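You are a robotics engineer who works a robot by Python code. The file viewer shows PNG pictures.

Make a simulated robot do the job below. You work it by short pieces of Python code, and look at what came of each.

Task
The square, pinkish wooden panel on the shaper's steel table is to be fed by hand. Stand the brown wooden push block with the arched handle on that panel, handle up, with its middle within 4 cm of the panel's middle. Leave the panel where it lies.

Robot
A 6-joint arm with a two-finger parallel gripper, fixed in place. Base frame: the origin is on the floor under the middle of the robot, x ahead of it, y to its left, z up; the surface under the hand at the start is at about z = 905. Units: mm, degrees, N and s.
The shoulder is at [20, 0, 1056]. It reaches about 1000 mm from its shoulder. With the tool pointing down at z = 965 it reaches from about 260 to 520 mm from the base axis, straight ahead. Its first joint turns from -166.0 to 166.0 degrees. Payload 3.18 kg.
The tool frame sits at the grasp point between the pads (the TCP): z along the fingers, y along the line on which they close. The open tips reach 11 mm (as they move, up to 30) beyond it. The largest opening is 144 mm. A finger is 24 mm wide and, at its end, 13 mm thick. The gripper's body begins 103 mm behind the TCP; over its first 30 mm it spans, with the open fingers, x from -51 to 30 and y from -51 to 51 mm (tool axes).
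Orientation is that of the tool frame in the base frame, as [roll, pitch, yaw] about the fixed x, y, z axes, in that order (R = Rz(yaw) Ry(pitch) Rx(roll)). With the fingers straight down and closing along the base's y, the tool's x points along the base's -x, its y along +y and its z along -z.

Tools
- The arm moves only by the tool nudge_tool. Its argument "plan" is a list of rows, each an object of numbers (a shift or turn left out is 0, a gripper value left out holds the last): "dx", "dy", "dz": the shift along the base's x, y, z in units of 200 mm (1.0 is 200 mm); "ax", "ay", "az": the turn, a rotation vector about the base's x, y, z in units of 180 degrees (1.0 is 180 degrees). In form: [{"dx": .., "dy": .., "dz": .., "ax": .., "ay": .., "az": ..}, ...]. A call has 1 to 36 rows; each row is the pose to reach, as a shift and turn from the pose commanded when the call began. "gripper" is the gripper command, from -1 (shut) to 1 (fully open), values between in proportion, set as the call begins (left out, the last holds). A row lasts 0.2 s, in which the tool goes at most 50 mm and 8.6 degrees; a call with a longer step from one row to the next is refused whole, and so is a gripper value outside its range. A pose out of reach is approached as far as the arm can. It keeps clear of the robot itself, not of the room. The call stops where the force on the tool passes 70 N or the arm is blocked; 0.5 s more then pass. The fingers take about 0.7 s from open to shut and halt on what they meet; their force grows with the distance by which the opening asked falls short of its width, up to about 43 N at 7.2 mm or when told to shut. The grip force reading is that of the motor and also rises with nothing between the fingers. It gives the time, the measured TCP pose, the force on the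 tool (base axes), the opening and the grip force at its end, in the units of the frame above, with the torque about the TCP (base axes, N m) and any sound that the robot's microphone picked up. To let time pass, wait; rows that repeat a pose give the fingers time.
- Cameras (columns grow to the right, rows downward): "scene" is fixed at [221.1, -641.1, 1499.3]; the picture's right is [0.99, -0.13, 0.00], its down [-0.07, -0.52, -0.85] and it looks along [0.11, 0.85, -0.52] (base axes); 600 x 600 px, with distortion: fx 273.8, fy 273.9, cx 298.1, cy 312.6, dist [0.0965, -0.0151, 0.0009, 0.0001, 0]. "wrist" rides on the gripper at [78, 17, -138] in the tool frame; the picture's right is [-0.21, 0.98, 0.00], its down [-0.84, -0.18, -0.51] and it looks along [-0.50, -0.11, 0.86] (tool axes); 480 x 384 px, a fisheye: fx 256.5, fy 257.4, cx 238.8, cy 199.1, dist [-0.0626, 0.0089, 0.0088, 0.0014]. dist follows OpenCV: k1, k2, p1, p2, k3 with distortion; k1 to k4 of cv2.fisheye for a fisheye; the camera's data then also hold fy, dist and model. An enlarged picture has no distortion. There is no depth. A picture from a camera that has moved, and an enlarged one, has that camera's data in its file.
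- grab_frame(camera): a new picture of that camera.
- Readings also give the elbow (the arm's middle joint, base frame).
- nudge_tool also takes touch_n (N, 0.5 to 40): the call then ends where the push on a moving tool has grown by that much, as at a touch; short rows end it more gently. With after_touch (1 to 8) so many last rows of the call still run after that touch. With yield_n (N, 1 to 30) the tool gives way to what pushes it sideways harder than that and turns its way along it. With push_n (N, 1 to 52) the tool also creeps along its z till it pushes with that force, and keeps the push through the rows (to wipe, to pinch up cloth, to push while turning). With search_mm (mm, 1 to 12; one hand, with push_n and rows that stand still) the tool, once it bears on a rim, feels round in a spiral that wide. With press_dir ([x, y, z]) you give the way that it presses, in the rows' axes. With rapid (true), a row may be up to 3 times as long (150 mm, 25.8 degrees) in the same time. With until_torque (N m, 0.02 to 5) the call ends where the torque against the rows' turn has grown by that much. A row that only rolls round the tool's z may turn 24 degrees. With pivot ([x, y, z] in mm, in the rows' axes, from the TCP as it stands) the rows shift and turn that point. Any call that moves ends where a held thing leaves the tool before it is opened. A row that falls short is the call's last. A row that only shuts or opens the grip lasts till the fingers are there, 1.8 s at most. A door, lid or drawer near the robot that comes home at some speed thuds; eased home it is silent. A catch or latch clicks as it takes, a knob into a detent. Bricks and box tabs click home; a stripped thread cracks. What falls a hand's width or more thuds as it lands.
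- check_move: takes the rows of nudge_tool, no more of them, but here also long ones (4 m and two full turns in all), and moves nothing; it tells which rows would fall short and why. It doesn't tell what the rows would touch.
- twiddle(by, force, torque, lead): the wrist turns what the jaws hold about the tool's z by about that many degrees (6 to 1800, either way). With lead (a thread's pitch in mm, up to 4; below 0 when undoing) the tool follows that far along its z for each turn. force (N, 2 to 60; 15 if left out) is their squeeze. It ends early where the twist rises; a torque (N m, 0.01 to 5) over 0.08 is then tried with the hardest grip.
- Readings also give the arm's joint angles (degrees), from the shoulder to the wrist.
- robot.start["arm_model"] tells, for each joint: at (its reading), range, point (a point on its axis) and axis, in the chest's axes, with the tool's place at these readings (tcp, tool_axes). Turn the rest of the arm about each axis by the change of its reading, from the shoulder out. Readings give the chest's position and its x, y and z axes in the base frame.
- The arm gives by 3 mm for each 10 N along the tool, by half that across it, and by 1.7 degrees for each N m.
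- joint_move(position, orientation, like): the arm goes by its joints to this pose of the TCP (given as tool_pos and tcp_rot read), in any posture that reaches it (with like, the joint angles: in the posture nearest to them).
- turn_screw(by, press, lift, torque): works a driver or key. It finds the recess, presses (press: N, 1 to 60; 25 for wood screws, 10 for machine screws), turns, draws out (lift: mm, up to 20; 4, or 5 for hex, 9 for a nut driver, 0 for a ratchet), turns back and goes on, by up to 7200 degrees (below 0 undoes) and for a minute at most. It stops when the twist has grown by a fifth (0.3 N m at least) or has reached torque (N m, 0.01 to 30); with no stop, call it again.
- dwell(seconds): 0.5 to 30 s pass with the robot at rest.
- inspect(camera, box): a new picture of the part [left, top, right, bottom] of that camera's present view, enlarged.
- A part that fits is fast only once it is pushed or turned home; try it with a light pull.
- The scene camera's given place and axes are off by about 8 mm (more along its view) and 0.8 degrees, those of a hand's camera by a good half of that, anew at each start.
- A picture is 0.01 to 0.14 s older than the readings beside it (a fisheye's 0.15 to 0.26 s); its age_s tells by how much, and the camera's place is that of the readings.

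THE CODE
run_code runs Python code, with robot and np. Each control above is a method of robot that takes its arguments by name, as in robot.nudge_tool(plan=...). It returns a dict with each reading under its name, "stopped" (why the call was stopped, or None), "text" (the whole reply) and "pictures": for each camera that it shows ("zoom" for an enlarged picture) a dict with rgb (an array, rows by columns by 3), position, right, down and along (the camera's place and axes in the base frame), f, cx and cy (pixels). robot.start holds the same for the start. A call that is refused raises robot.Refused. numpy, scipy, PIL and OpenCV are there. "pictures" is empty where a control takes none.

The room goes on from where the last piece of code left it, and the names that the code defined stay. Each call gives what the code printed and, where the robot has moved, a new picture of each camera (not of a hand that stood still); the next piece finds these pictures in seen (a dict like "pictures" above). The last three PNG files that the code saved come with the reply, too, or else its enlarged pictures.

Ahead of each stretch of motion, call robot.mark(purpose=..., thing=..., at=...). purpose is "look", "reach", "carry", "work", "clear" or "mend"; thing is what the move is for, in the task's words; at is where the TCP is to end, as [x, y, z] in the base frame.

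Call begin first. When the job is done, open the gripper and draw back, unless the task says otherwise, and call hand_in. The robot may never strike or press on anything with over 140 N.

Request:
begin()

```text
The code runs in /workdir/runs/start0.
time_s: 0.0
tool_pos: [433.1, 68.6, 955.7]
tcp_rot: [-180.0, 0.0, -180.0]
ft_force: [0.2, 1.1, 0.4]
torque: [0.0, -0.04, 0.01]
gripper_width: 143.5
grip_force: 0.0
joint angles: [-9.4, 16.1, 0.0, 116.8, 0.0, 47.1, 9.4]
elbow: [165.5, 24.4, 1421.9]
chest position: [-0.8, 0.3, 1054.6]
chest axes: [[1.0, 0.0, 0.0], [0.0, 1.0, 0.0], [0.0, 0.0, 1.0]]
at 0 s; pictures: scene, wrist
```

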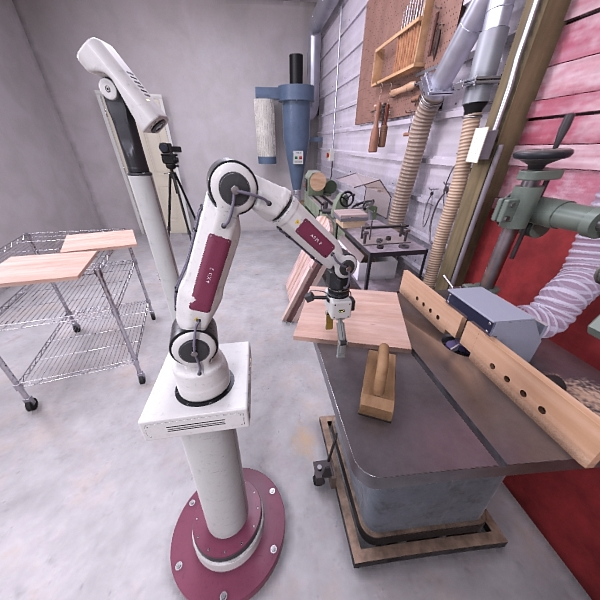

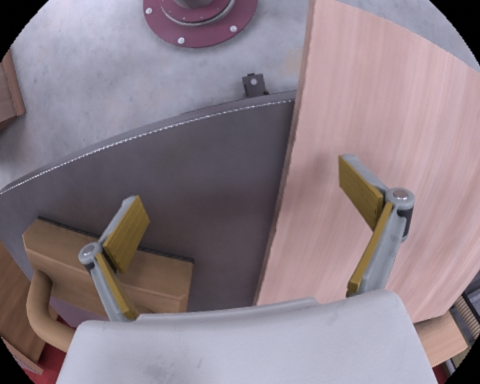

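```python
print({k:v for k,v in robot.start.items() if k not in('pictures',)})
for k,p in robot.start['pictures'].items():
    print(k,{a:b for a,b in p.items() if a!='rgb'})
z1=robot.inspect(camera='scene',box=[280,270,440,430])
z2=robot.inspect(camera='scene',box=[330,330,430,430])
for z in (z1,z2):
    print({a:b for a,b in z['pictures']['zoom'].items() if a!='rgb'}, z['pictures']['zoom']['rgb'].shape)
```

```text
{'stopped': None, 'text': 'time_s: 0.0\ntool_pos: [433.1, 68.6, 955.7]\ntcp_rot: [-180.0, 0.0, -180.0]\nft_force: [0.2, 1.1, 0.4]\ntorque: [0.0, -0.04, 0.01]\ngripper_width: 143.5\ngrip_force: 0.0\njoint angles: [-9.4, 16.1, 0.0, 116.8, 0.0, 47.1, 9.4]\nelbow: [165.5, 24.4, 1421.9]\nchest position: [-0.8, 0.3, 1054.6]\nchest axes: [[1.0, 0.0, 0.0], [0.0, 1.0, 0.0], [0.0, 0.0, 1.0]]', 'time_s': 0.0, 'tool_pos': [433.1, 68.6, 955.7], 'tcp_rot': [-180.0, 0.0, -180.0], 'ft_force': [0.2, 1.1, 0.4], 'torque': [0.0, -0.04, 0.01], 'gripper_width': 143.5, 'grip_force': 0.0, 'joint angles': [-9.4, 16.1, 0.0, 116.8, 0.0, 47.1, 9.4], 'elbow': [165.5, 24.4, 1421.9], 'chest position': [-0.8, 0.3, 1054.6], 'chest axes': [[1.0, 0.0, 0.0], [0.0, 1.0, 0.0], [0.0, 0.0, 1.0]], 'arm_model': {'at': [-9.44, 16.13, 0.0, 116.77, 0.0, 47.1, 9.43], 'range': [[-164.0, 164.0], [-84.0, 118.0], [0.0, 0.0], [2.0, 147.0], [-164.0, 164.0], [-115.0, 55.0], [-172.0, 172.0]], 'point': [[20.0, 0.0, -168.4], [20.0, 0.0, 0.0], [52.3, 5.4, 113.4], [164.1, 24.0, 367.4], [267.6, 41.2, 322.1], [433.0, 68.7, 166.3], [433.0, 68.7, 96.3]], 'axis': [[0.0, 0.0, -1.0], [-0.164, 0.9865, 0.0], [0.0, 0.0, 0.0], [-0.164, 0.9865, 0.0], [0.7227, 0.1201, -0.6806], [-0.164, 0.9865, 0.0], [0.0001, 0.0, -1.0]], 'slides': [False, False, False, False, False, False, False], 'tcp': [433.0, 68.7, -99.7], 'tool_axes': [[-1.0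, -0.0002, -0.0001], [-0.0002, 1.0, 0.0], [0.0001, 0.0, -1.0]]}}
scene {'position': array([ 221.1, -641.1, 1499.3]), 'right': array([ 0.9918, -0.1279,  0.    ]), 'down': array([-0.0665, -0.5159, -0.8541]), 'along': array([ 0.1093,  0.8471, -0.5201]), 'f': 273.8, 'cx': 298.1, 'cy': 312.6, 'fy': 273.9, 'dist': array([ 0.0965, -0.0151,  0.0009,  0.0001,  0.    ]), 'model': 'radial', 'age_s': 0.122}
wrist {'position': array([ 356.4,   83.6, 1095.7]), 'right': array([ 2.082e-01,  9.781e-01, -8.000e-04]), 'down': array([ 0.843 , -0.179 ,  0.5073]), 'along': array([ 0.496 , -0.1062, -0.8618]), 'f': 256.5, 'cx': 238.8, 'cy': 199.1, 'fy': 257.4, 'dist': array([-0.0626,  0.0089,  0.0088,  0.0014]), 'model': 'fisheye', 'age_s': 0.193}
{'position': array([ 221.1, -641.1, 1499.3]), 'right': array([ 0.9918, -0.1279,  0.    ]), 'down': array([-0.0665, -0.5159, -0.8541]), 'along': array([ 0.1093,  0.8471, -0.5201]), 'f': 1041.5, 'cx': 71.0, 'cy': 161.5, 'age_s': 0.122} (600, 600, 3)
{'position': array([ 221.1, -641.1, 1499.3]), 'right': array([ 0.9918, -0.1279,  0.    ]), 'down': array([-0.0665, -0.5159, -0.8541]), 'along': array([ 0.1093,  0.8471, -0.5201]), 'f': 1672.7, 'cx': -190.3, 'cy': -103.7, 'age_s': 0.122} (600, 600, 3)
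at 0 s; pictures: 002_zoom.png, 003_zoom.png
```

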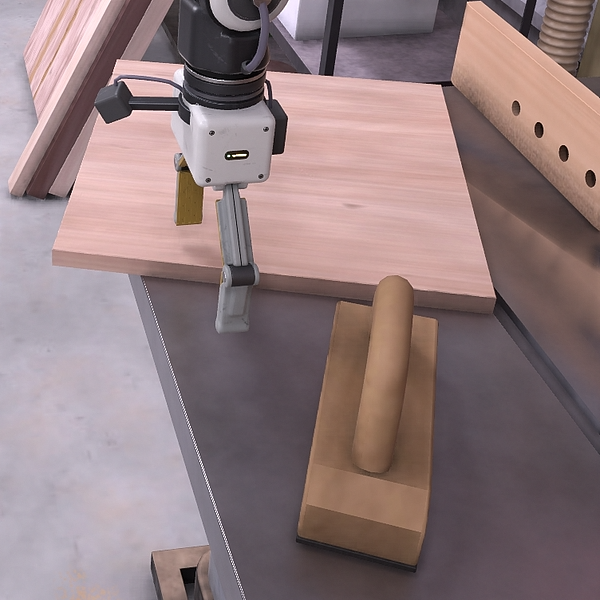

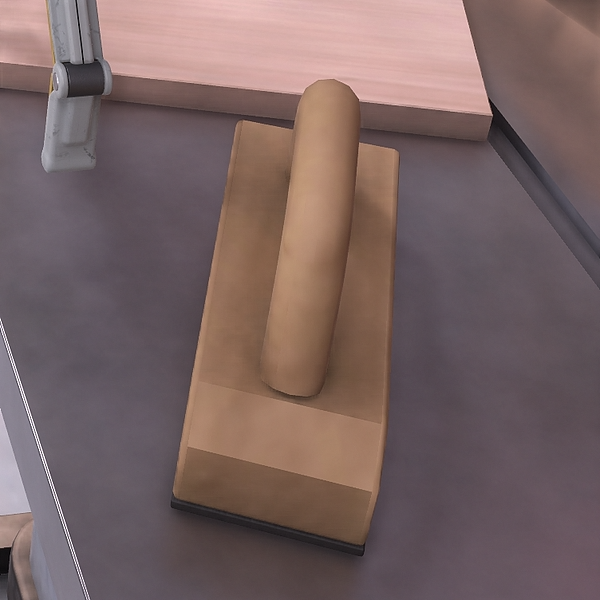

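```python
import cv2
from PIL import Image
def ray(p,u,v):
    if 'dist' in p and p.get('model') is not None:
        K=np.array([[p['f'],0,p['cx']],[0,p.get('fy',p['f']),p['cy']],[0,0,1.]])
        pt=np.array([[[u,v]]],float)
        if p['model']=='fisheye': x,y=cv2.fisheye.undistortPoints(pt,K,np.array(p['dist'],float))[0,0]
        else: x,y=cv2.undistortPoints(pt,K,np.array(p['dist'],float))[0,0]
    else:
        x=(u-p['cx'])/p['f'];y=(v-p['cy'])/p['f']
    d=np.array(p['right'])*x+np.array(p['down'])*y+np.array(p['along'])
    return np.array(p['position'],float),d/np.linalg.norm(d)
def onz(p,u,v,z):
    o,d=ray(p,u,v);return o+d*(z-o[2])/d[2]
def proj(p,X):
    X=np.array(X,float)-p['position']
    c=np.array([X@p['right'],X@p['down'],X@p['along']])
    K=np.array([[p['f'],0,p['cx']],[0,p.get('fy',p['f']),p['cy']],[0,0,1.]])
    if p.get('model')=='fisheye':
        return cv2.fisheye.projectPoints(c.reshape(1,1,3),np.zeros(3),np.zeros(3),K,np.array(p['dist'],float))[0][0,0]
    return cv2.projectPoints(c.reshape(1,3),np.zeros(3),np.zeros(3),K,np.array(p.get('dist',np.zeros(5)),float))[0][0,0]
def tri(*rs):
    A=np.zeros((3,3));b=np.zeros(3)
    for o,d in rs:
        M=np.eye(3)-np.outer(d,d);A+=M;b+=M@o
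    X=np.linalg.solve(A,b)
    return X,[np.linalg.norm(np.cross(X-o,d)) for o,d in rs]
np.set_printoptions(precision=1,suppress=True)
Z1=z1['pictures']['zoom'];Z2=z2['pictures']['zoom'];W0=robot.start['pictures']['wrist'];S0=robot.start['pictures']['scene']
for n,(u,v) in dict(nl=(52,249),nr=(495,296),fr=(441,85),fl=(117,60)).items():
    print(n,onz(Z1,u,v,925))
print('bottom',onz(Z1,52,264,905),onz(Z1,493,313,905))
for n,(u,v) in dict(nl=(171,507),nr=(362,557)).items():
    print(n,onz(Z2,u,v,905))
Image.fromarray(W0['rgb']).resize((1440,1152),Image.BICUBIC).save('w0.png')
w1=robot.inspect(camera='wrist',box=[0,180,220,384])
W1=w1['pictures']['zoom']
Image.fromarray(W1['rgb']).save('w1.png')
print({a:b for a,b in W1.items() if a!='rgb'},W1['rgb'].shape)
```

```text
nl [304.2 141.1 925. ]
nr [680.7  22.5 925. ]
fr [806.9 413.1 925. ]
fl [430.9 531.2 925. ]
bottom [304.4 144.5 905. ] [683.6  23.2 905. ]
nl [ 434.9 -190.3  905. ]
nr [ 505.6 -224.5  905. ]
{'position': array([ 356.4,   83.6, 1095.7]), 'right': array([ 0.2,  1. , -0. ]), 'down': array([ 0.8, -0.2,  0.5]), 'along': array([ 0.5, -0.1, -0.9]), 'f': 212.2, 'cx': 454.9, 'cy': 24.7, 'age_s': 0.193} (480, 480, 3)
at 0 s; pictures: w0.png, w1.png
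```

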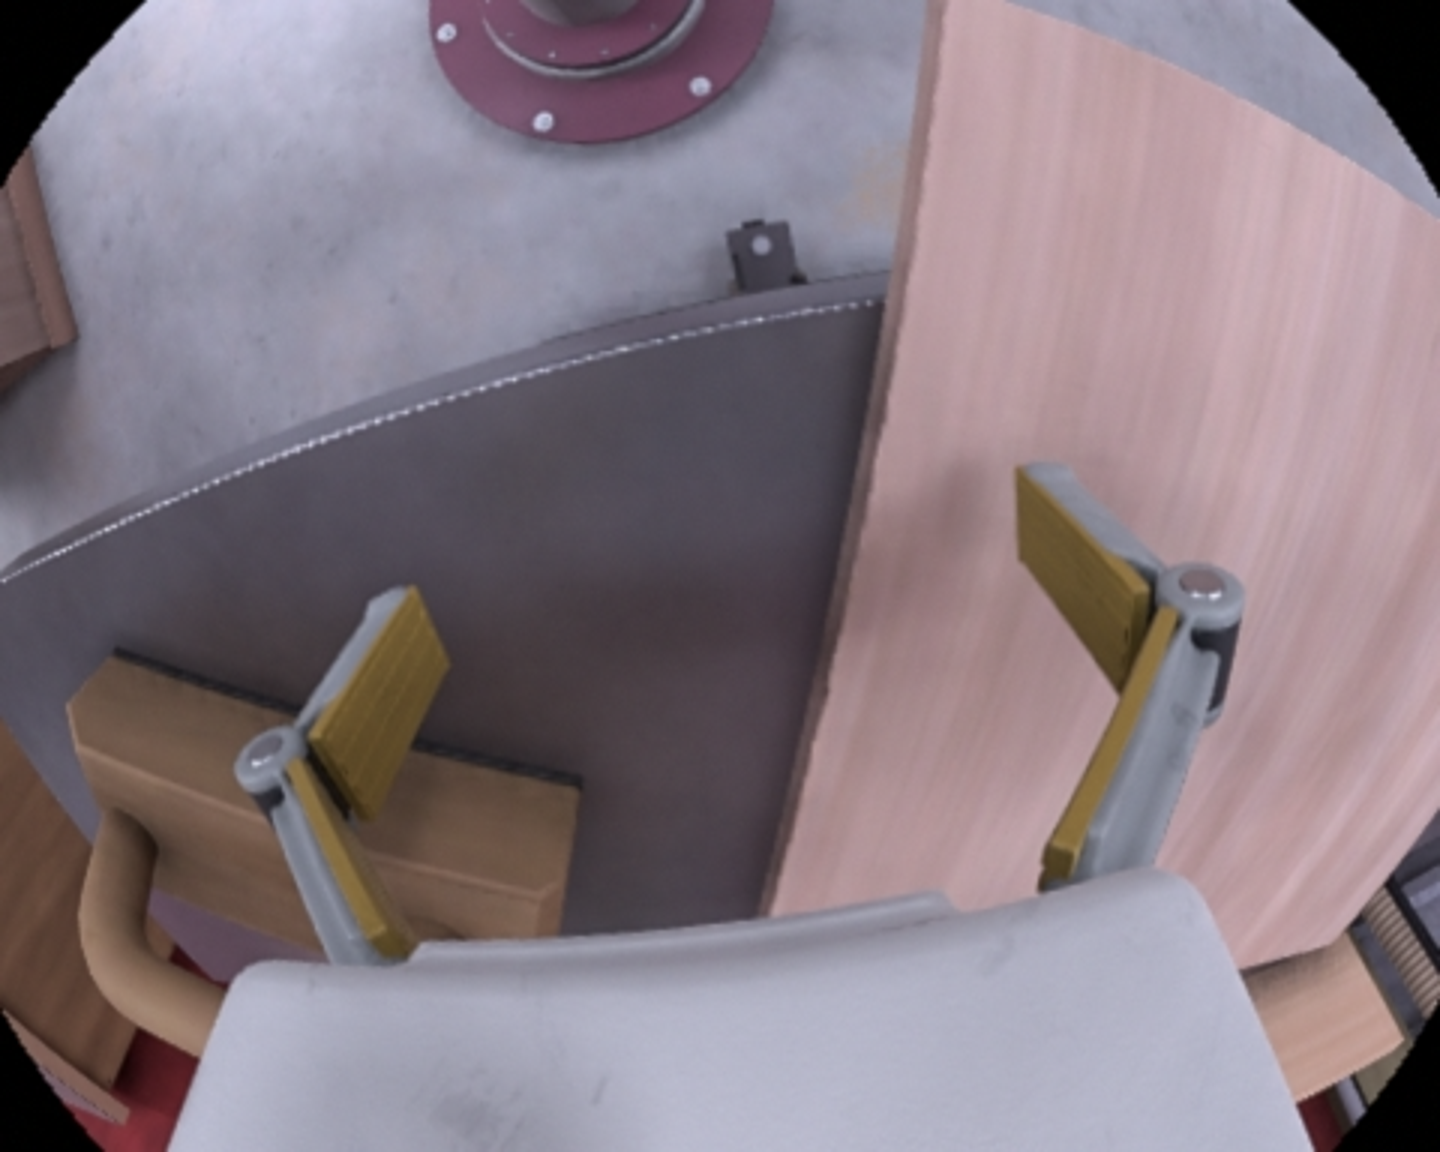

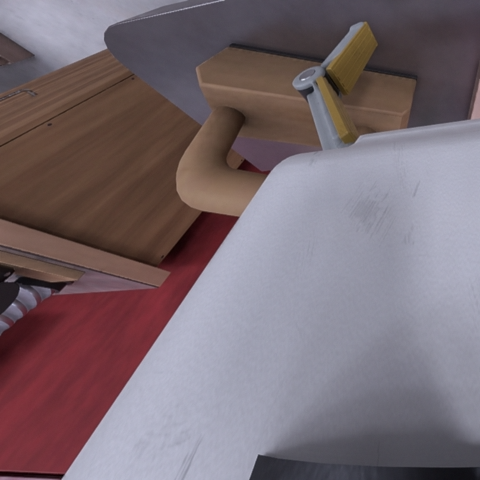

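```python
def w(u,v): return ((u+.5)/3-.5,(v+.5)/3-.5)
print('near-left bottom',tri(ray(Z2,171,507),ray(W0,*w(115,648))))
print('near-left chamfer low',tri(ray(Z2,183,446),ray(W0,*w(68,708))))
print('near-left chamfer top',tri(ray(Z2,195,381),ray(W0,*w(76,745))))
print('far-left top',tri(ray(Z2,238,121),ray(W0,*w(540,895))))
for z in (895,900,905,910):
    print(z,onz(W0,*w(115,648),z),onz(W0,*w(582,777),z),onz(Z2,171,507,z))
    print('  panel bottom edge',onz(W0,*w(885,300),z),onz(W0,*w(757,915),z),onz(W0,*w(925,20),z), onz(Z1,52,264,z),onz(Z1,141,275,z),onz(Z1,493,313,z))
print('table edge/panel', tri(ray(Z1,141,275),ray(W0,*w(884,301))))
print('far right', tri(ray(Z1,441,85),ray(W0,*w(1335,942))))
print('fingers', proj(Z1,[433.1,68.6-72-6,955.7-11]),proj(Z1,[433.1,68.6+72,955.7-11]))
print('fingers w', (proj(W0,[433.1-12,68.6-72,955.7-11])+.5)*3,(proj(W0,[433.1-12,68.6+72,955.7-11])+.5)*3,(proj(W0,[433.1+12,68.6-72,955.7-11])+.5)*3,(proj(W0,[433.1+12,68.6+72,955.7-11])+.5)*3)
```

```text
near-left bottom (array([ 437.3, -188.1,  902.8]), [np.float64(1.51861312923076), np.float64(1.518613129230785)])
near-left chamfer low (array([ 438.7, -187.8,  941.1]), [np.float64(2.2159923240296258), np.float64(2.2159923240295165)])
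near-left chamfer top (array([ 446.4, -169.7,  958.1]), [np.float64(0.7138355812304834), np.float64(0.7138355812305325)])
far-left top (array([523.4,  -6.2, 958.8]), [np.float64(0.5676268029848003), np.float64(0.5676268029848326)])
895 [ 442.3 -199.8  895. ] [535.4  -5.1 895. ] [ 438.5 -182.7  895. ]
  panel bottom edge [392.2 121.  895. ] [632.7  42.4 895. ] [314.7 146.9 895. ] [305.8 157.7 895. ] [387.4 129.9 895. ] [691.4  34.4 895. ]
900 [ 440.1 -192.7  900. ] [530.9  -2.9 900. ] [ 436.7 -186.5  900. ]
  panel bottom edge [391.3 120.1 900. ] [625.8  43.4 900. ] [315.7 145.4 900. ] [305.1 151.1 900. ] [386.  123.5 900. ] [687.5  28.8 900. ]
905 [ 438.  -185.6  905. ] [526.4  -0.7 905. ] [ 434.9 -190.3  905. ]
  panel bottom edge [390.4 119.1 905. ] [618.9  44.5 905. ] [316.8 143.8 905. ] [304.4 144.5 905. ] [384.6 117.1 905. ] [683.6  23.2 905. ]
910 [ 435.8 -178.6  910. ] [522.    1.5 910. ] [ 433.1 -194.   910. ]
  panel bottom edge [389.5 118.2 910. ] [612.   45.5 910. ] [317.8 142.2 910. ] [303.7 137.9 910. ] [383.2 110.7 910. ] [679.8  17.6 910. ]
table edge/panel (array([388. , 119.3, 903.6]), [np.float64(2.864942023310032), np.float64(2.8649420233100837)])
far right (array([810.1, 418.7, 921.8]), [np.float64(0.12763909884955932), np.float64(0.12763909884953534)])
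fingers [230.2 325.9] [188.9 221.7]
fingers w [416.9 571.4] [1031.6  452.3] [452.7 653.8] [1034.4  547.4]
at 0 s; pictures: none, as the robot has not moved
```

```python
A=np.array([437.5,-188,904]);B=np.array([527.3,-1.1,904])
L=(B-A);print(np.linalg.norm(L));L/=np.linalg.norm(L);N=np.array([L[1],-L[0],0])
C=(A+B)/2+N*39.3
print(C,np.degrees(np.arctan2(L[1],L[0])))
def onplane(p,u,v,P0,n):
    o,d=ray(p,u,v);return o+d*((P0-o)@n)/(d@n)
def loc(X): return np.array([(X-C)@L,(X-C)@N,X[2]])
for nm,pts in dict(outer=[(103,815),(88,865),(79,920),(87,970),(110,1005),(150,1035),(198,1058)],inner=[(157,850),(150,900),(150,940),(170,965),(200,980),(226,990)]).items():
    for uv in pts: print(nm,uv,loc(onplane(W0,*w(*uv),C,N)))
z3=robot.inspect(camera='wrist',box=[10,230,130,370])
Image.fromarray(z3['pictures']['zoom']['rgb']).resize((960,960),Image.BICUBIC).save('w3.png')
```

```text
207.35392448661298
[ 517.8 -111.6  904. ] 64.33707269454167
outer (103, 815) [-84.3   0.  958.1]
outer (88, 865) [-76.8   0.  982.3]
outer (79, 920) [ -66.9   -0.  1005.5]
outer (87, 970) [ -53.3    0.  1022. ]
outer (110, 1005) [ -38.4    0.  1029.9]
outer (150, 1035) [ -19.8    0.  1033.3]
outer (198, 1058) [  -0.8    0.  1033.6]
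inner (157, 850) [-52.    0.  962.7]
inner (150, 900) [-43.5  -0.  984.4]
inner (150, 940) [-35.6  -0.  999.7]
inner (170, 965) [ -23.9   -0.  1005.6]
inner (200, 980) [ -10.9    0.  1006.2]
inner (226, 990) [  -0.5   -0.  1005.8]
at 0 s; pictures: w3.png
```

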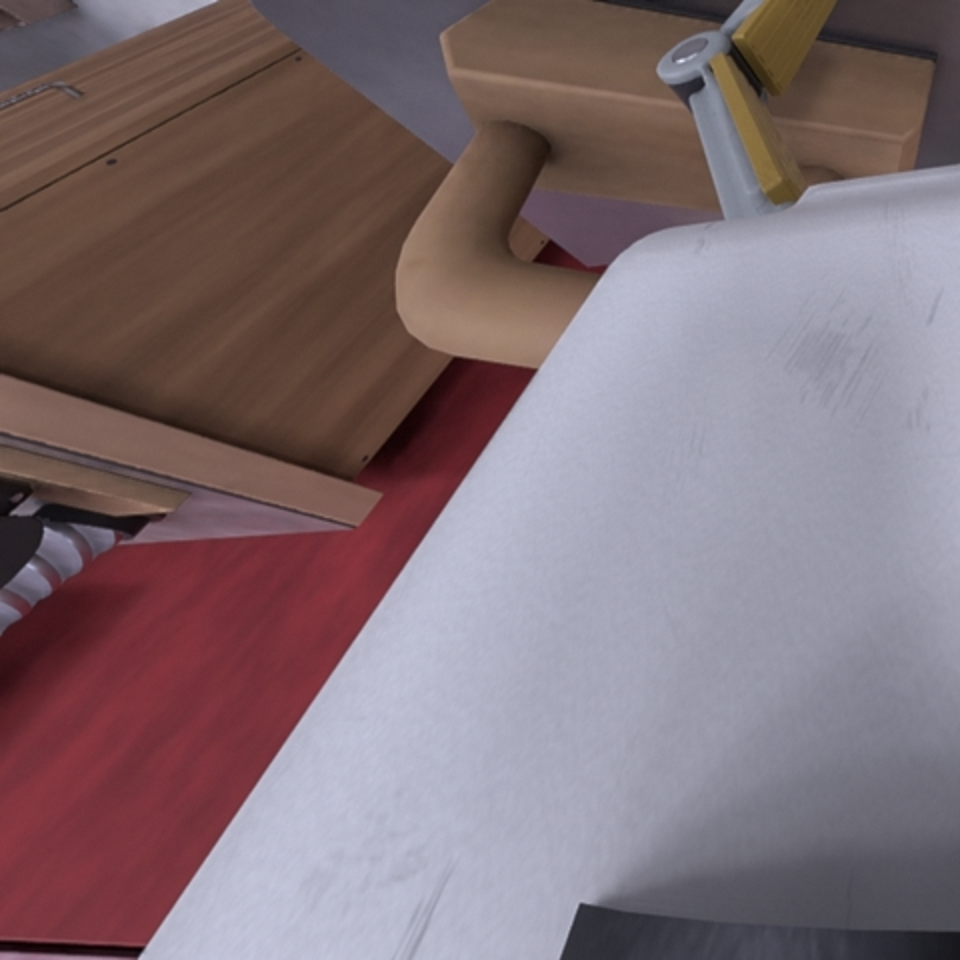

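```python
from scipy.spatial.transform import Rotation as Rot, Slerp
from scipy.optimize import least_squares
am=robot.start['arm_model'];chest=np.array([0,0,1055.4])
def fk(q):
    R=np.eye(3);t=np.zeros(3)
    for i in range(7):
        a=np.array(am['axis'][i]);
        if np.linalg.norm(a)<.5: continue
        a=a/np.linalg.norm(a);p=np.array(am['point'][i])
        Ri=Rot.from_rotvec(a*np.radians(q[i]-am['at'][i])).as_matrix()
        t=t+R@(p-Ri@p);R=R@Ri
    return chest+R@np.array(am['tcp'])+t, R@np.array(am['tool_axes']).T
def ik(P,R,q0=None):
    q0=np.array(am['at'] if q0 is None else q0,float)
    def f(q):
        p,r=fk(q);return np.r_[p-P,300*Rot.from_matrix(r@R.T).as_rotvec(),q[2]]
    s=least_squares(f,q0);return s.x,s.cost
R0=np.diag([-1.,1,-1])
def Rz(a): return Rot.from_euler('z',a,degrees=True).as_matrix()
def lean(t,b): # fingers point toward bearing b
    b=np.radians(b);return Rot.from_rotvec(np.radians(t)*np.array([np.sin(b),-np.cos(b),0])).as_matrix()
pc=np.mean([onz(Z1,u,v,922.5) for u,v in [(52,249),(495,296),(441,85),(117,60)]],0);print(pc)
for t in (0,5,10,15,20,25):
  for b,dy in ((64.3,0),(64.3,-15),(27,0),(20,7.7)):
    Rg=lean(t,b)@Rz(64.3)@R0
    print(t,b,dy,'pick',ik([517.8,-111.6,1018],Rg)[0][5].round(1),ik([517.8,-111.6,1080],Rg)[0][5].round(1),'place',ik([pc[0],pc[1],1037],Rz(dy)@Rg)[0],ik([pc[0],pc[1],1075],Rz(dy)@Rg)[0][5].round(1))
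```

```text
[557.1 281.  922.5]
0 64.3 0 pick 63.3 72.8 place [-27.6  37.5   0.   66.    0.   76.5 -36.7] 82.6
0 64.3 -15 pick 63.3 72.8 place [-27.6  37.5   0.   66.    0.   76.5 -21.7] 82.6
0 27 0 pick 63.3 72.8 place [-27.6  37.5   0.   66.    0.   76.5 -36.7] 82.6
0 20 7.7 pick 63.3 72.8 place [-27.6  37.5   0.   66.    0.   76.5 -44.4] 82.6
5 64.3 0 pick 62.0 71.5 place [-26.3  34.4  -0.   71.7   3.3  70.  -39.1] 75.9
5 64.3 -15 pick 62.0 71.5 place [-26.8  33.9  -0.   72.6   2.1  68.9 -23.2] 74.8
5 27 0 pick 58.1 67.6 place [-27.6  33.6   0.   73.1  -0.1  68.3 -36.6] 74.2
5 20 7.7 pick 57.5 67.1 place [-27.6  33.6  -0.   73.1   0.   68.3 -44.4] 74.2
10 64.3 0 pick 61.1 70.5 place [-24.8  31.6  -0.   77.1   7.1  63.7 -42.2] 69.5
10 64.3 -15 pick 61.1 70.5 place [-25.9  30.6   0.   78.8   4.5  61.5 -25.3] 67.3
10 27 0 pick 53.0 62.6 place [-27.7  30.1   0.   79.7  -0.1  60.2 -36.6] 66.0
10 20 7.7 pick 51.9 61.5 place [-27.6  30.1  -0.   79.7   0.   60.2 -44.4] 66.0
15 64.3 0 pick 60.8 69.9 place [-23.3  29.1  -0.   82.2  11.6  57.8 -46.2] 63.5
15 64.3 -15 pick 60.8 69.9 place [-24.9  27.7  -0.   84.6   7.6  54.3 -28.1] 60.0
15 27 0 pick 48.4 57.9 place [-27.7  26.9   0.   85.9  -0.2  52.2 -36.5] 58.0
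15 20 7.7 pick 46.5 56.1 place [-27.6  26.9   0.   85.9   0.   52.2 -44.4] 58.0
20 64.3 0 pick 60.9 69.7 place [-21.8  27.    0.   86.9  17.   52.3 -51.3] 57.8
20 64.3 -15 pick 60.9 69.7 place [-23.9  25.1   0.   90.   11.5  47.2 -31.9] 52.9
20 27 0 pick 44.2 53.5 place [-27.7  24.1  -0.   91.7  -0.4  44.2 -36.4] 50.0
20 20 7.7 pick 41.5 51.0 place [-27.6  24.1   0.   91.7   0.1  44.2 -44.4] 50.0
25 64.3 0 pick 61.6 70.0 place [-20.2  25.2  -0.   91.4  23.6  47.3 -57.8] 52.6
25 64.3 -15 pick 61.6 70.0 place [-22.9  22.9  -0.   95.2  16.8  40.5 -37.2] 46.0
25 27 0 pick 40.7 49.7 place [-27.8  21.6  -0.   97.3  -0.5  36.1 -36.2] 41.9
25 20 7.7 pick 37.1 46.3 place [-27.6  21.6  -0.   97.3   0.1  36.1 -44.5] 41.9
at 0 s; pictures: none, as the robot has not moved
```

```python
def graspR(L,t=20,b=15):
    z=lean(t,b)@np.array([0,0,-1.]); y=np.cross(z,-L); y/=np.linalg.norm(y); x=np.cross(y,z)
    return np.c_[x,y,z]
Rg=graspR(L);print(np.round(Rg,3).tolist())
H=np.array([C[0],C[1],1020.])
Pg=H-7*Rg[:,2]
Ppre=Pg-62*Rg[:,2]
print(Pg,Ppre,ik(Pg,Rg),ik(Ppre,Rg))
cmdP=np.array([433.1,68.6,955.7]);cmdR=R0.copy()
def rows(poses,g=None):
    out=[]
    for P,R in poses:
        d=(P-cmdP)/200;a=Rot.from_matrix(R@cmdR.T).as_rotvec()/np.pi
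        r=dict(dx=d[0],dy=d[1],dz=d[2],ax=a[0],ay=a[1],az=a[2]);out.append({k:float(v) for k,v in r.items()})
    return out
def bez(ps,s):
    ps=[np.array(p,float) for p in ps]
    while len(ps)>1: ps=[a*(1-s)+b*s for a,b in zip(ps,ps[1:])]
    return ps[0]
def ss(s): return s*s*(3-2*s)
def slerp(Ra,Rb,s): return Rot.from_rotvec(s*Rot.from_matrix(Rb@Ra.T).as_rotvec()).as_matrix()@Ra
n=14
ctrl=[cmdP,cmdP+[0,-5,105],Ppre+[-22,50,28],Ppre]
path=[(bez(ctrl,ss(i/n)),slerp(cmdR,Rg,ss(i/n))) for i in range(1,n+1)]
def dblock(X):
    l=loc(X)
    d1=np.linalg.norm(np.maximum(np.abs(l-[0,0,931])-[104,40,27],0))
    d2=np.linalg.norm(np.maximum(np.abs(l-[0,0,996])-[85,14,38],0))
    return min(d1,d2)
q=None
for P,R in path:
    q,c=ik(P,R,q)
    pts=[P+R@np.array([x,y,z]) for x in(-12,12) for y,z in((-85,11),(-72,11),(72,11),(85,11),(-40,26),(40,26),(-53,26),(53,26))]
    print(P,q,round(min(map(dblock,pts))),round(min(p[2] for p in pts)))
print(robot.check_move(plan=rows(path))['text'])
```

```text
[[-0.369, -0.869, 0.33], [-0.904, 0.417, 0.089], [-0.215, -0.266, -0.94]]
[ 515.5 -112.2 1026.6] [ 495.  -117.7 1084.8] (array([ 18.4,  13.3,   0. , 110.1,  16.7,  41. , -95.7]), np.float64(1.8066120439521447e-25)) (array([ 20. ,   7.6,  -0. , 107. ,  14.9,  49.7, -94.2]), np.float64(6.178583567866945e-26))
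[433.1  68.3 960.3] [ -9.5  15.6   0.  116.7  -0.2  47.5   8.6] 65 934
[433.5  66.6 972.7] [ -9.5  14.1   0.  116.3  -0.7  48.5   6.3] 61 946
[434.7  61.9 990.6] [ -9.1  12.    0.  115.8  -1.3  49.9   2.2] 58 963
[ 437.4   52.4 1011.7] [ -8.    9.7  -0.  115.   -1.8  51.4  -3.9] 61 983
[ 441.8   37.2 1033.4] [ -6.    7.4  -0.  114.   -1.9  52.7 -12. ] 50 1004
[ 448.1   16.7 1053.5] [ -2.9   5.6   0.  112.8  -1.4  53.4 -22.1] 34 1022
[ 455.8   -7.7 1070.1] [  0.9   4.4   0.  111.6  -0.2  53.6 -33.6] 36 1037
[ 464.2  -33.5 1082.3] [  5.2   4.   -0.  110.3   1.9  53.3 -46. ] 34 1048
[ 472.6  -58.4 1089.6] [  9.5   4.2   0.  109.1   4.6  52.7 -58.4] 36 1053
[ 480.3  -80.  1092.3] [ 13.2   4.9  -0.  108.1   7.6  51.9 -69.9] 39 1054
[ 486.6  -96.9 1091.5] [ 16.2   5.9   0.  107.5  10.4  51.1 -79.8] 39 1052
[ 491.2 -108.7 1088.8] [ 18.4   6.8   0.  107.1  12.8  50.4 -87.5] 38 1049
[ 494.1 -115.4 1086. ] [ 19.6   7.4   0.  107.   14.3  49.9 -92.5] 37 1045
[ 495.  -117.7 1084.8] [ 20.    7.6   0.  107.   14.9  49.7 -94.2] 37 1044
every row is in reach
at 0 s; pictures: scene, wrist
```

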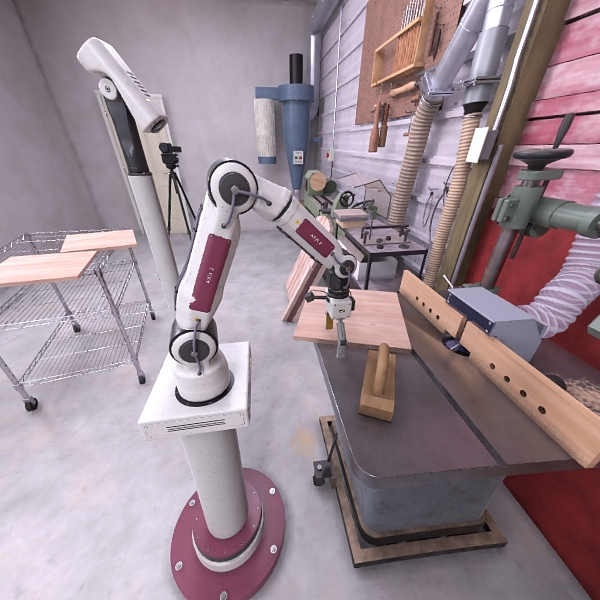

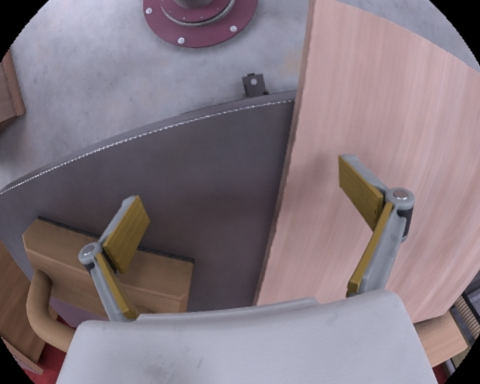

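```python
def go(path,**kw):
    global cmdP,cmdR
    r=robot.nudge_tool(plan=rows(path),**kw)
    if r['stopped'] is None: cmdP,cmdR=np.array(path[-1][0]),path[-1][1].copy()
    print(r['text']);return r
robot.mark(purpose='reach',thing='brown wooden push block',at=[float(v) for v in Pg])
try:
    r=go(path,gripper=0.15)
except (TypeError,robot.Refused) as e:
    print('ERR',e)
```

```text
time_s: 3.4
tool_pos: [495.4, -118.0, 1085.5]
tcp_rot: [-164.2, 12.6, -112.1]
ft_force: [0.3, 0.3, 0.0]
torque: [-0.01, 0.01, 0.01]
gripper_width: 83.2
grip_force: 0.1
joint angles: [20.1, 7.7, 0.0, 106.7, 15.0, 49.9, -94.3]
elbow: [104.1, -30.0, 1441.9]
joints allow a turn about the tool's z of: [260.0, -70.0]
chest position: [-0.8, 0.3, 1054.6]
chest axes: [[1.0, 0.0, 0.0], [0.0, 1.0, 0.0], [0.0, 0.0, 1.0]]
at 3 s; pictures: scene, wrist
```

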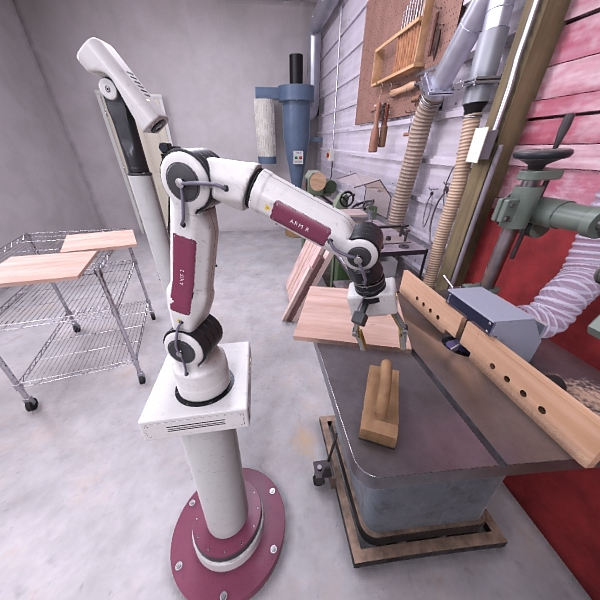

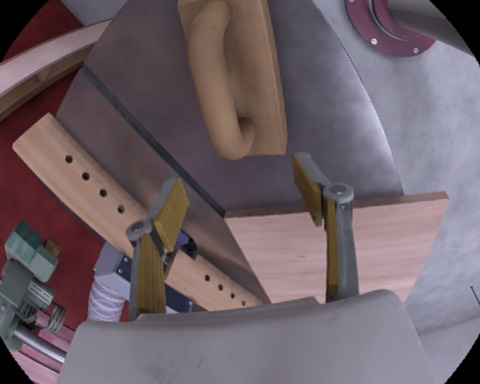

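```python
W2=seen['wrist'];S2=seen['scene']
Image.fromarray(W2['rgb']).resize((1440,1152),Image.BICUBIC).save('w2.png')
Z4=robot.inspect(camera='scene',box=[330,350,430,450])['pictures']['zoom']
Z5=robot.inspect(camera='scene',box=[280,270,440,430])['pictures']['zoom']
Image.fromarray(Z4['rgb']).save('z4.png');Image.fromarray(Z5['rgb']).save('z5.png')
print({a:b for a,b in W2.items() if a!='rgb'})
print(proj(W2,H),proj(W2,B))
```

```text
{'position': array([ 407.7, -194.9, 1196.1]), 'right': array([-0.8,  0.6, -0.2]), 'down': array([0.3, 0.6, 0.7]), 'along': array([ 0.6,  0.5, -0.7]), 'f': 256.5, 'cx': 238.8, 'cy': 199.1, 'fy': 257.4, 'dist': array([-0.1,  0. ,  0. ,  0. ]), 'model': 'fisheye', 'age_s': 0.197}
[241.6 155.3] [298.8 166.7]
at 4 s; pictures: w2.png, z4.png, z5.png
```

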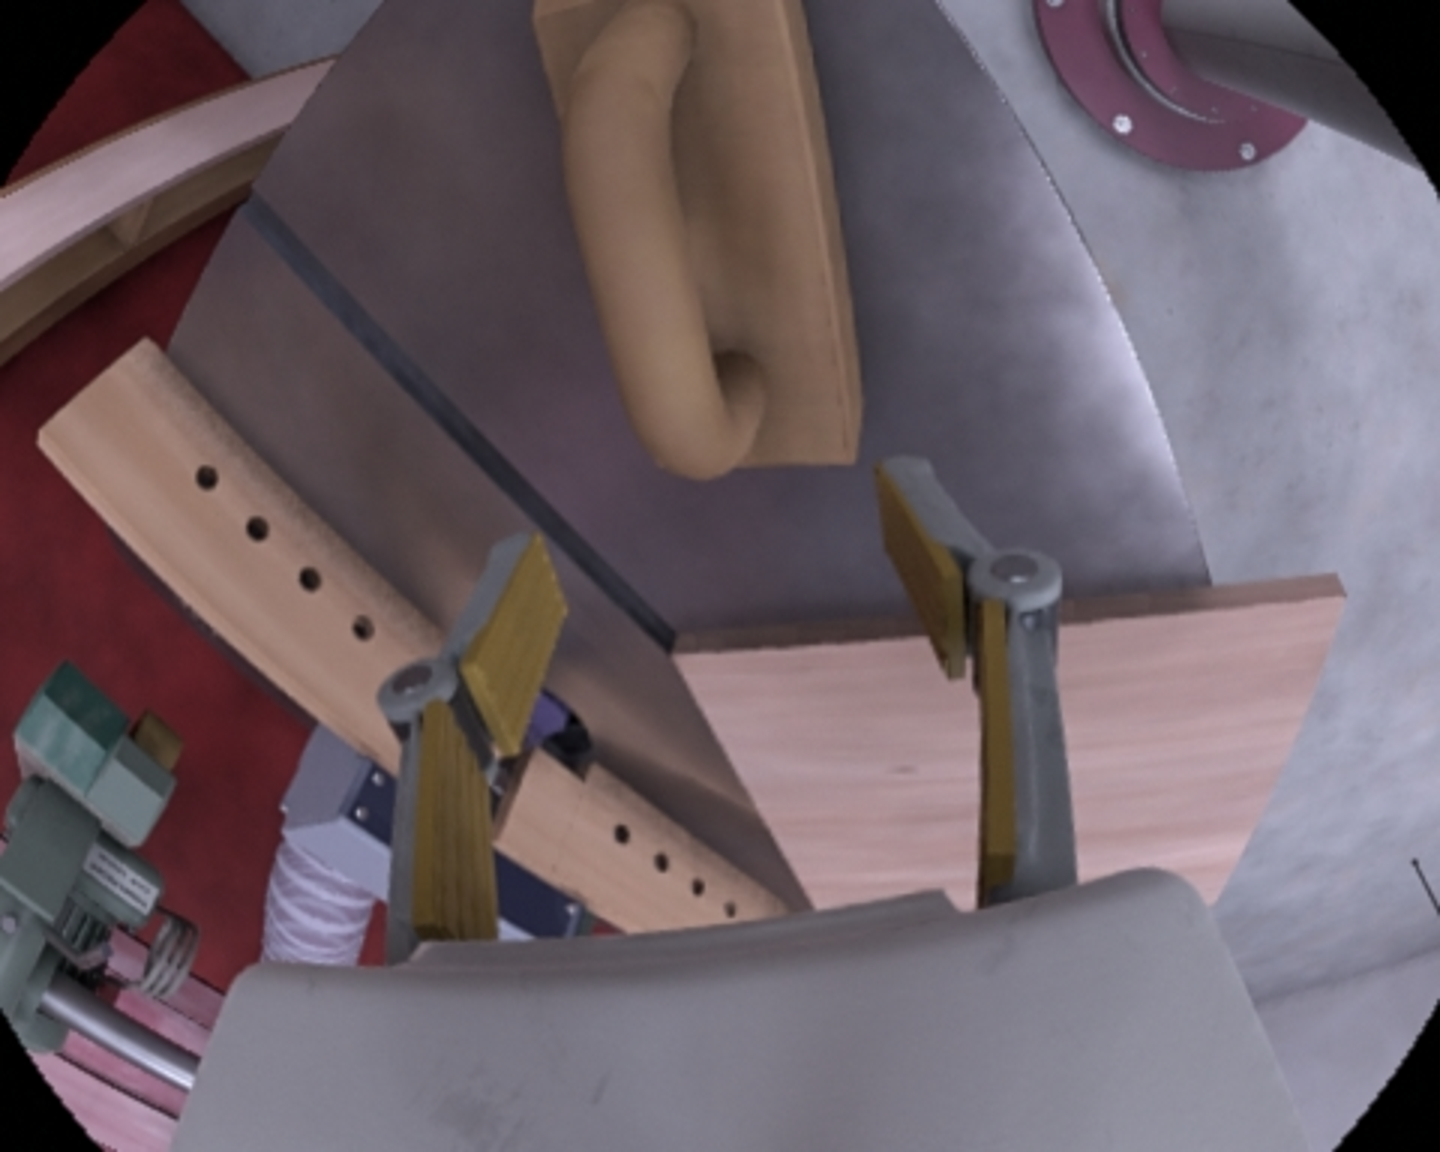

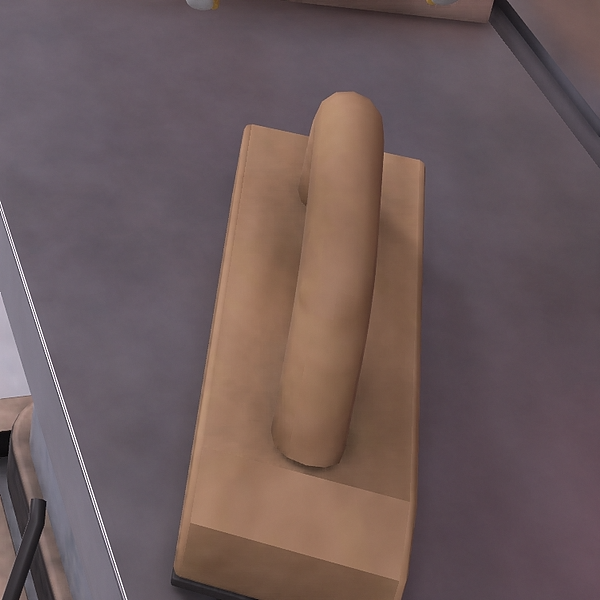

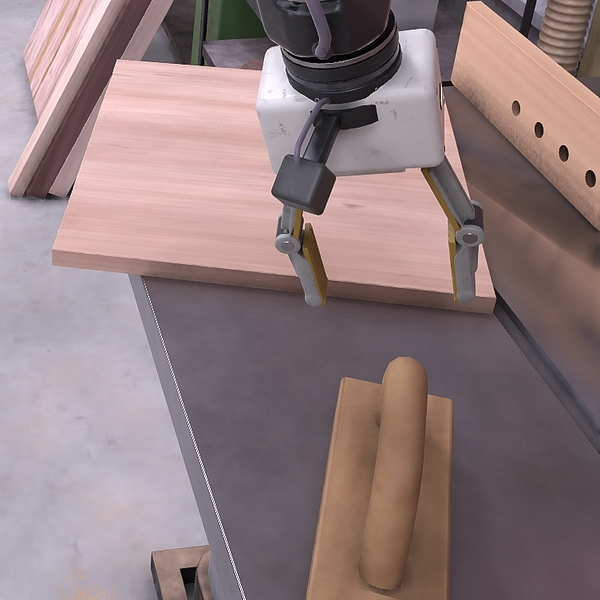

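```python
old=[onz(Z2,u,v,958) for u,v in [(240,120),(396,149),(384,424),(197,380)]]
new=[onz(Z4,u,v,958) for u,v in [(249,124),(421,160),(410,502),(199,452)]]
for a,b in zip(old,new): print(a,b,b-a)
print('chamfer low',onz(Z2,187,446,941),onz(Z2,373,493,941),onz(Z4,190,523,941),onz(Z4,399,581,941))
print('bottom',onz(Z2,171,507,904),onz(Z4,171,585,904))
print('far-left top',tri(ray(Z4,249,124),ray(W2,*w(846,462))))
print('near-right chamfer top',tri(ray(Z4,410,502),ray(W2,*w(537,18))))
print('panel nl',tri(ray(Z5,52,249),ray(W2,*w(1346,595))),'nr',tri(ray(Z5,495,296),ray(W2,*w(671,655))))
print('wrist top edge',onz(W2,*w(846,462),958),onz(W2,*w(778,0),958),onz(W2,*w(537,18),958),onz(W2,*w(660,467),958))
Z6=robot.inspect(camera='scene',box=[330,350,430,450])['pictures']['zoom']
print(np.abs(Z6['rgb'].astype(int)-Z4['rgb']).mean())
```

```text
[524.5  -5.2 958. ] [497.4 -91.8 958. ] [-27.1 -86.6   0. ]
[593.8 -37.1 958. ] [ 566.2 -124.2  958. ] [-27.6 -87.1   0. ]
[ 515.1 -202.   958. ] [ 486.4 -288.8  958. ] [-28.7 -86.8   0. ]
[ 446.7 -169.5  958. ] [ 417.4 -258.7  958. ] [-29.3 -89.2   0. ]
chamfer low [ 438.  -188.8  941. ] [ 505.1 -221.4  941. ] [ 410.4 -275.6  941. ] [ 477.1 -307.5  941. ]
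bottom [ 435.2 -189.5  904. ] [ 407.3 -275.9  904. ]
far-left top (array([535.1, -27.9, 896.2]), [np.float64(5.561312440712398), np.float64(5.56131244071263)])
near-right chamfer top (array([ 506.2, -267.3,  925.6]), [np.float64(3.526585651097335), np.float64(3.526585651097476)])
panel nl (array([307.1, 169.9, 904.4]), [np.float64(0.4675079170975381), np.float64(0.46750791709743816)]) nr (array([676.9,  16.3, 932.5]), [np.float64(1.9568483129937875), np.float64(1.9568483129936651)])
wrist top edge [513.6 -62.1 958. ] [ 435.5 -215.   958. ] [ 497.7 -259.3  958. ] [580.6 -95.4 958. ]
0.888412962962963
at 4 s; pictures: 012_zoom.png
```

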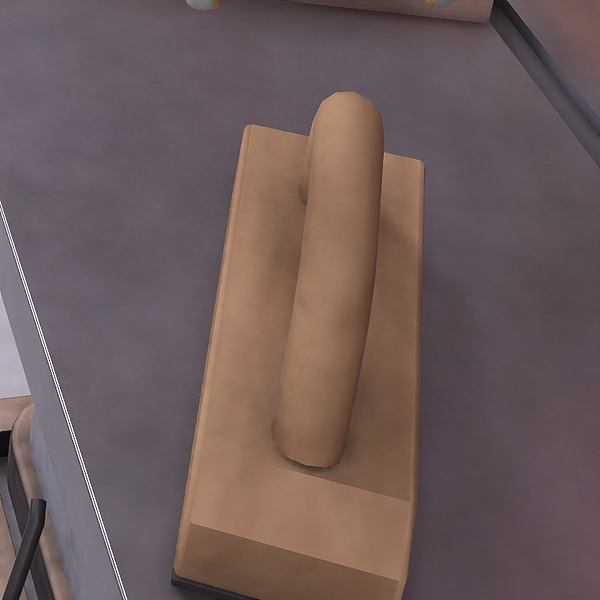

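```python
r=robot.grab_frame(camera='wrist');W3=r['pictures']['wrist'];print(r['text'])
S3=robot.grab_frame(camera='scene')['pictures']['scene']
Image.fromarray(W3['rgb']).resize((1440,1152),Image.BICUBIC).save('w3.png')
Image.fromarray(np.hstack([s['rgb'][330:480,340:420] for s in (S0,S2,S3)])).resize((1200,750),Image.BICUBIC).save('cmp.png')
print('panel by wrist',onz(W2,*w(1346,595),922.5),onz(W2,*w(671,655),922.5),'scene',onz(Z5,52,249,922.5),onz(Z5,495,296,922.5))
```

```text
taken
panel by wrist [313.2 148.  922.5] [689.8  26.3 922.5] scene [304.5 144.5 922.5] [682.7  25.4 922.5]
at 4 s; pictures: w3.png, cmp.png
```

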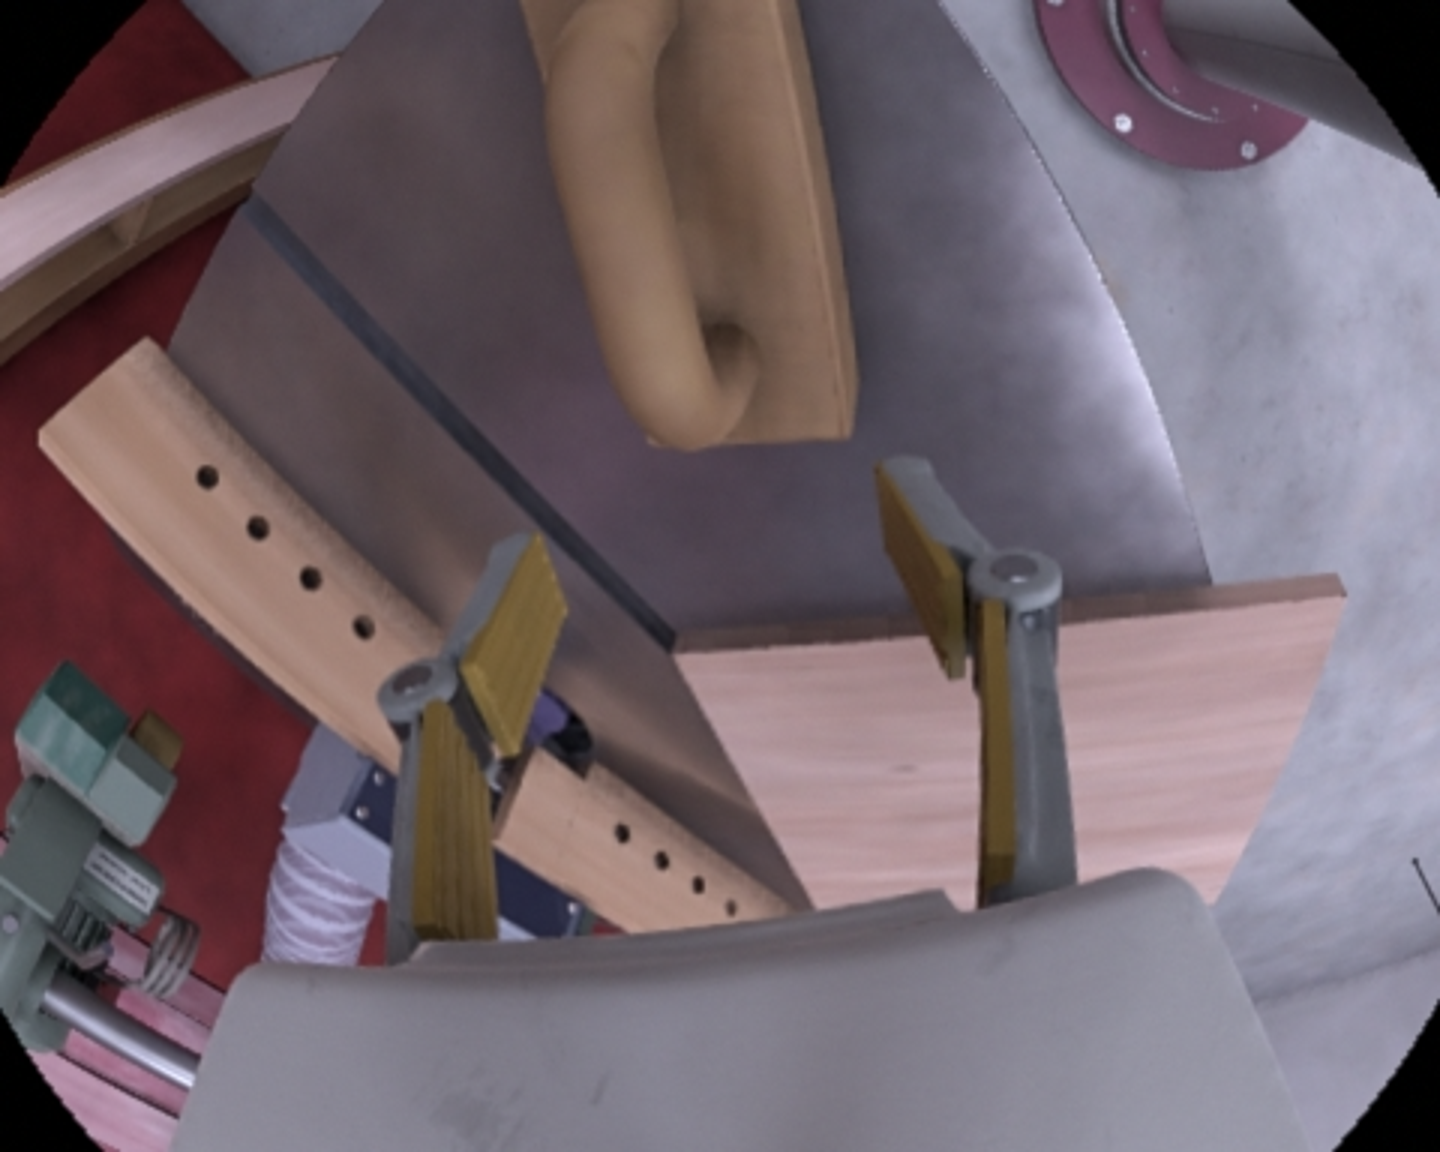

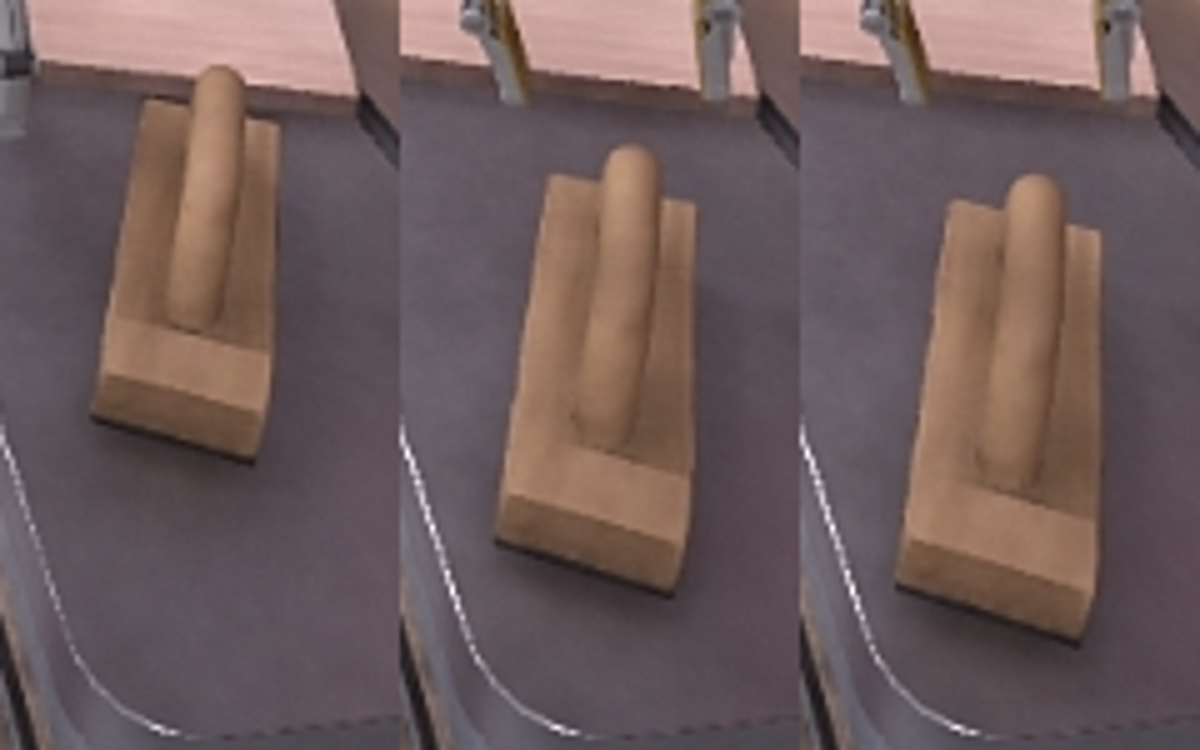

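```python
print('W3',onz(W3,*w(841,437),958),onz(W3,*w(650,443),958))
print(robot.dwell(seconds=0.5)['text'])
W4=robot.grab_frame(camera='wrist')['pictures']['wrist']
Z7=robot.inspect(camera='scene',box=[330,350,430,450])['pictures']['zoom']
print(np.abs(Z7['rgb'].astype(int)-Z4['rgb']).mean(),np.abs(W4['rgb'].astype(int)-W3['rgb']).mean())
Image.fromarray(W4['rgb']).resize((1440,1152),Image.BICUBIC).save('w4.png');Image.fromarray(Z7['rgb']).save('z7.png')
```

```text
W3 [509.2 -72.7 958. ] [ 576.4 -106.6  958. ]
time_s: 4.1
tool_pos: [495.3, -118.0, 1085.4]
tcp_rot: [-164.2, 12.5, -112.2]
ft_force: [-1.4, -0.2, -0.3]
mean force: [0.16, 0.18, -0.16]
torque: [0.02, 0.01, 0.0]
gripper_width: 83.2
grip_force: 0.1
joint angles: [20.1, 7.7, 0.0, 106.8, 15.0, 49.9, -94.3]
elbow: [104.1, -30.0, 1441.9]
chest position: [-0.8, 0.3, 1054.6]
chest axes: [[1.0, 0.0, 0.0], [0.0, 1.0, 0.0], [0.0, 0.0, 1.0]]
3.089288888888889 6.7813114872685185
at 4 s; pictures: scene, wrist, w4.png, z7.png
```

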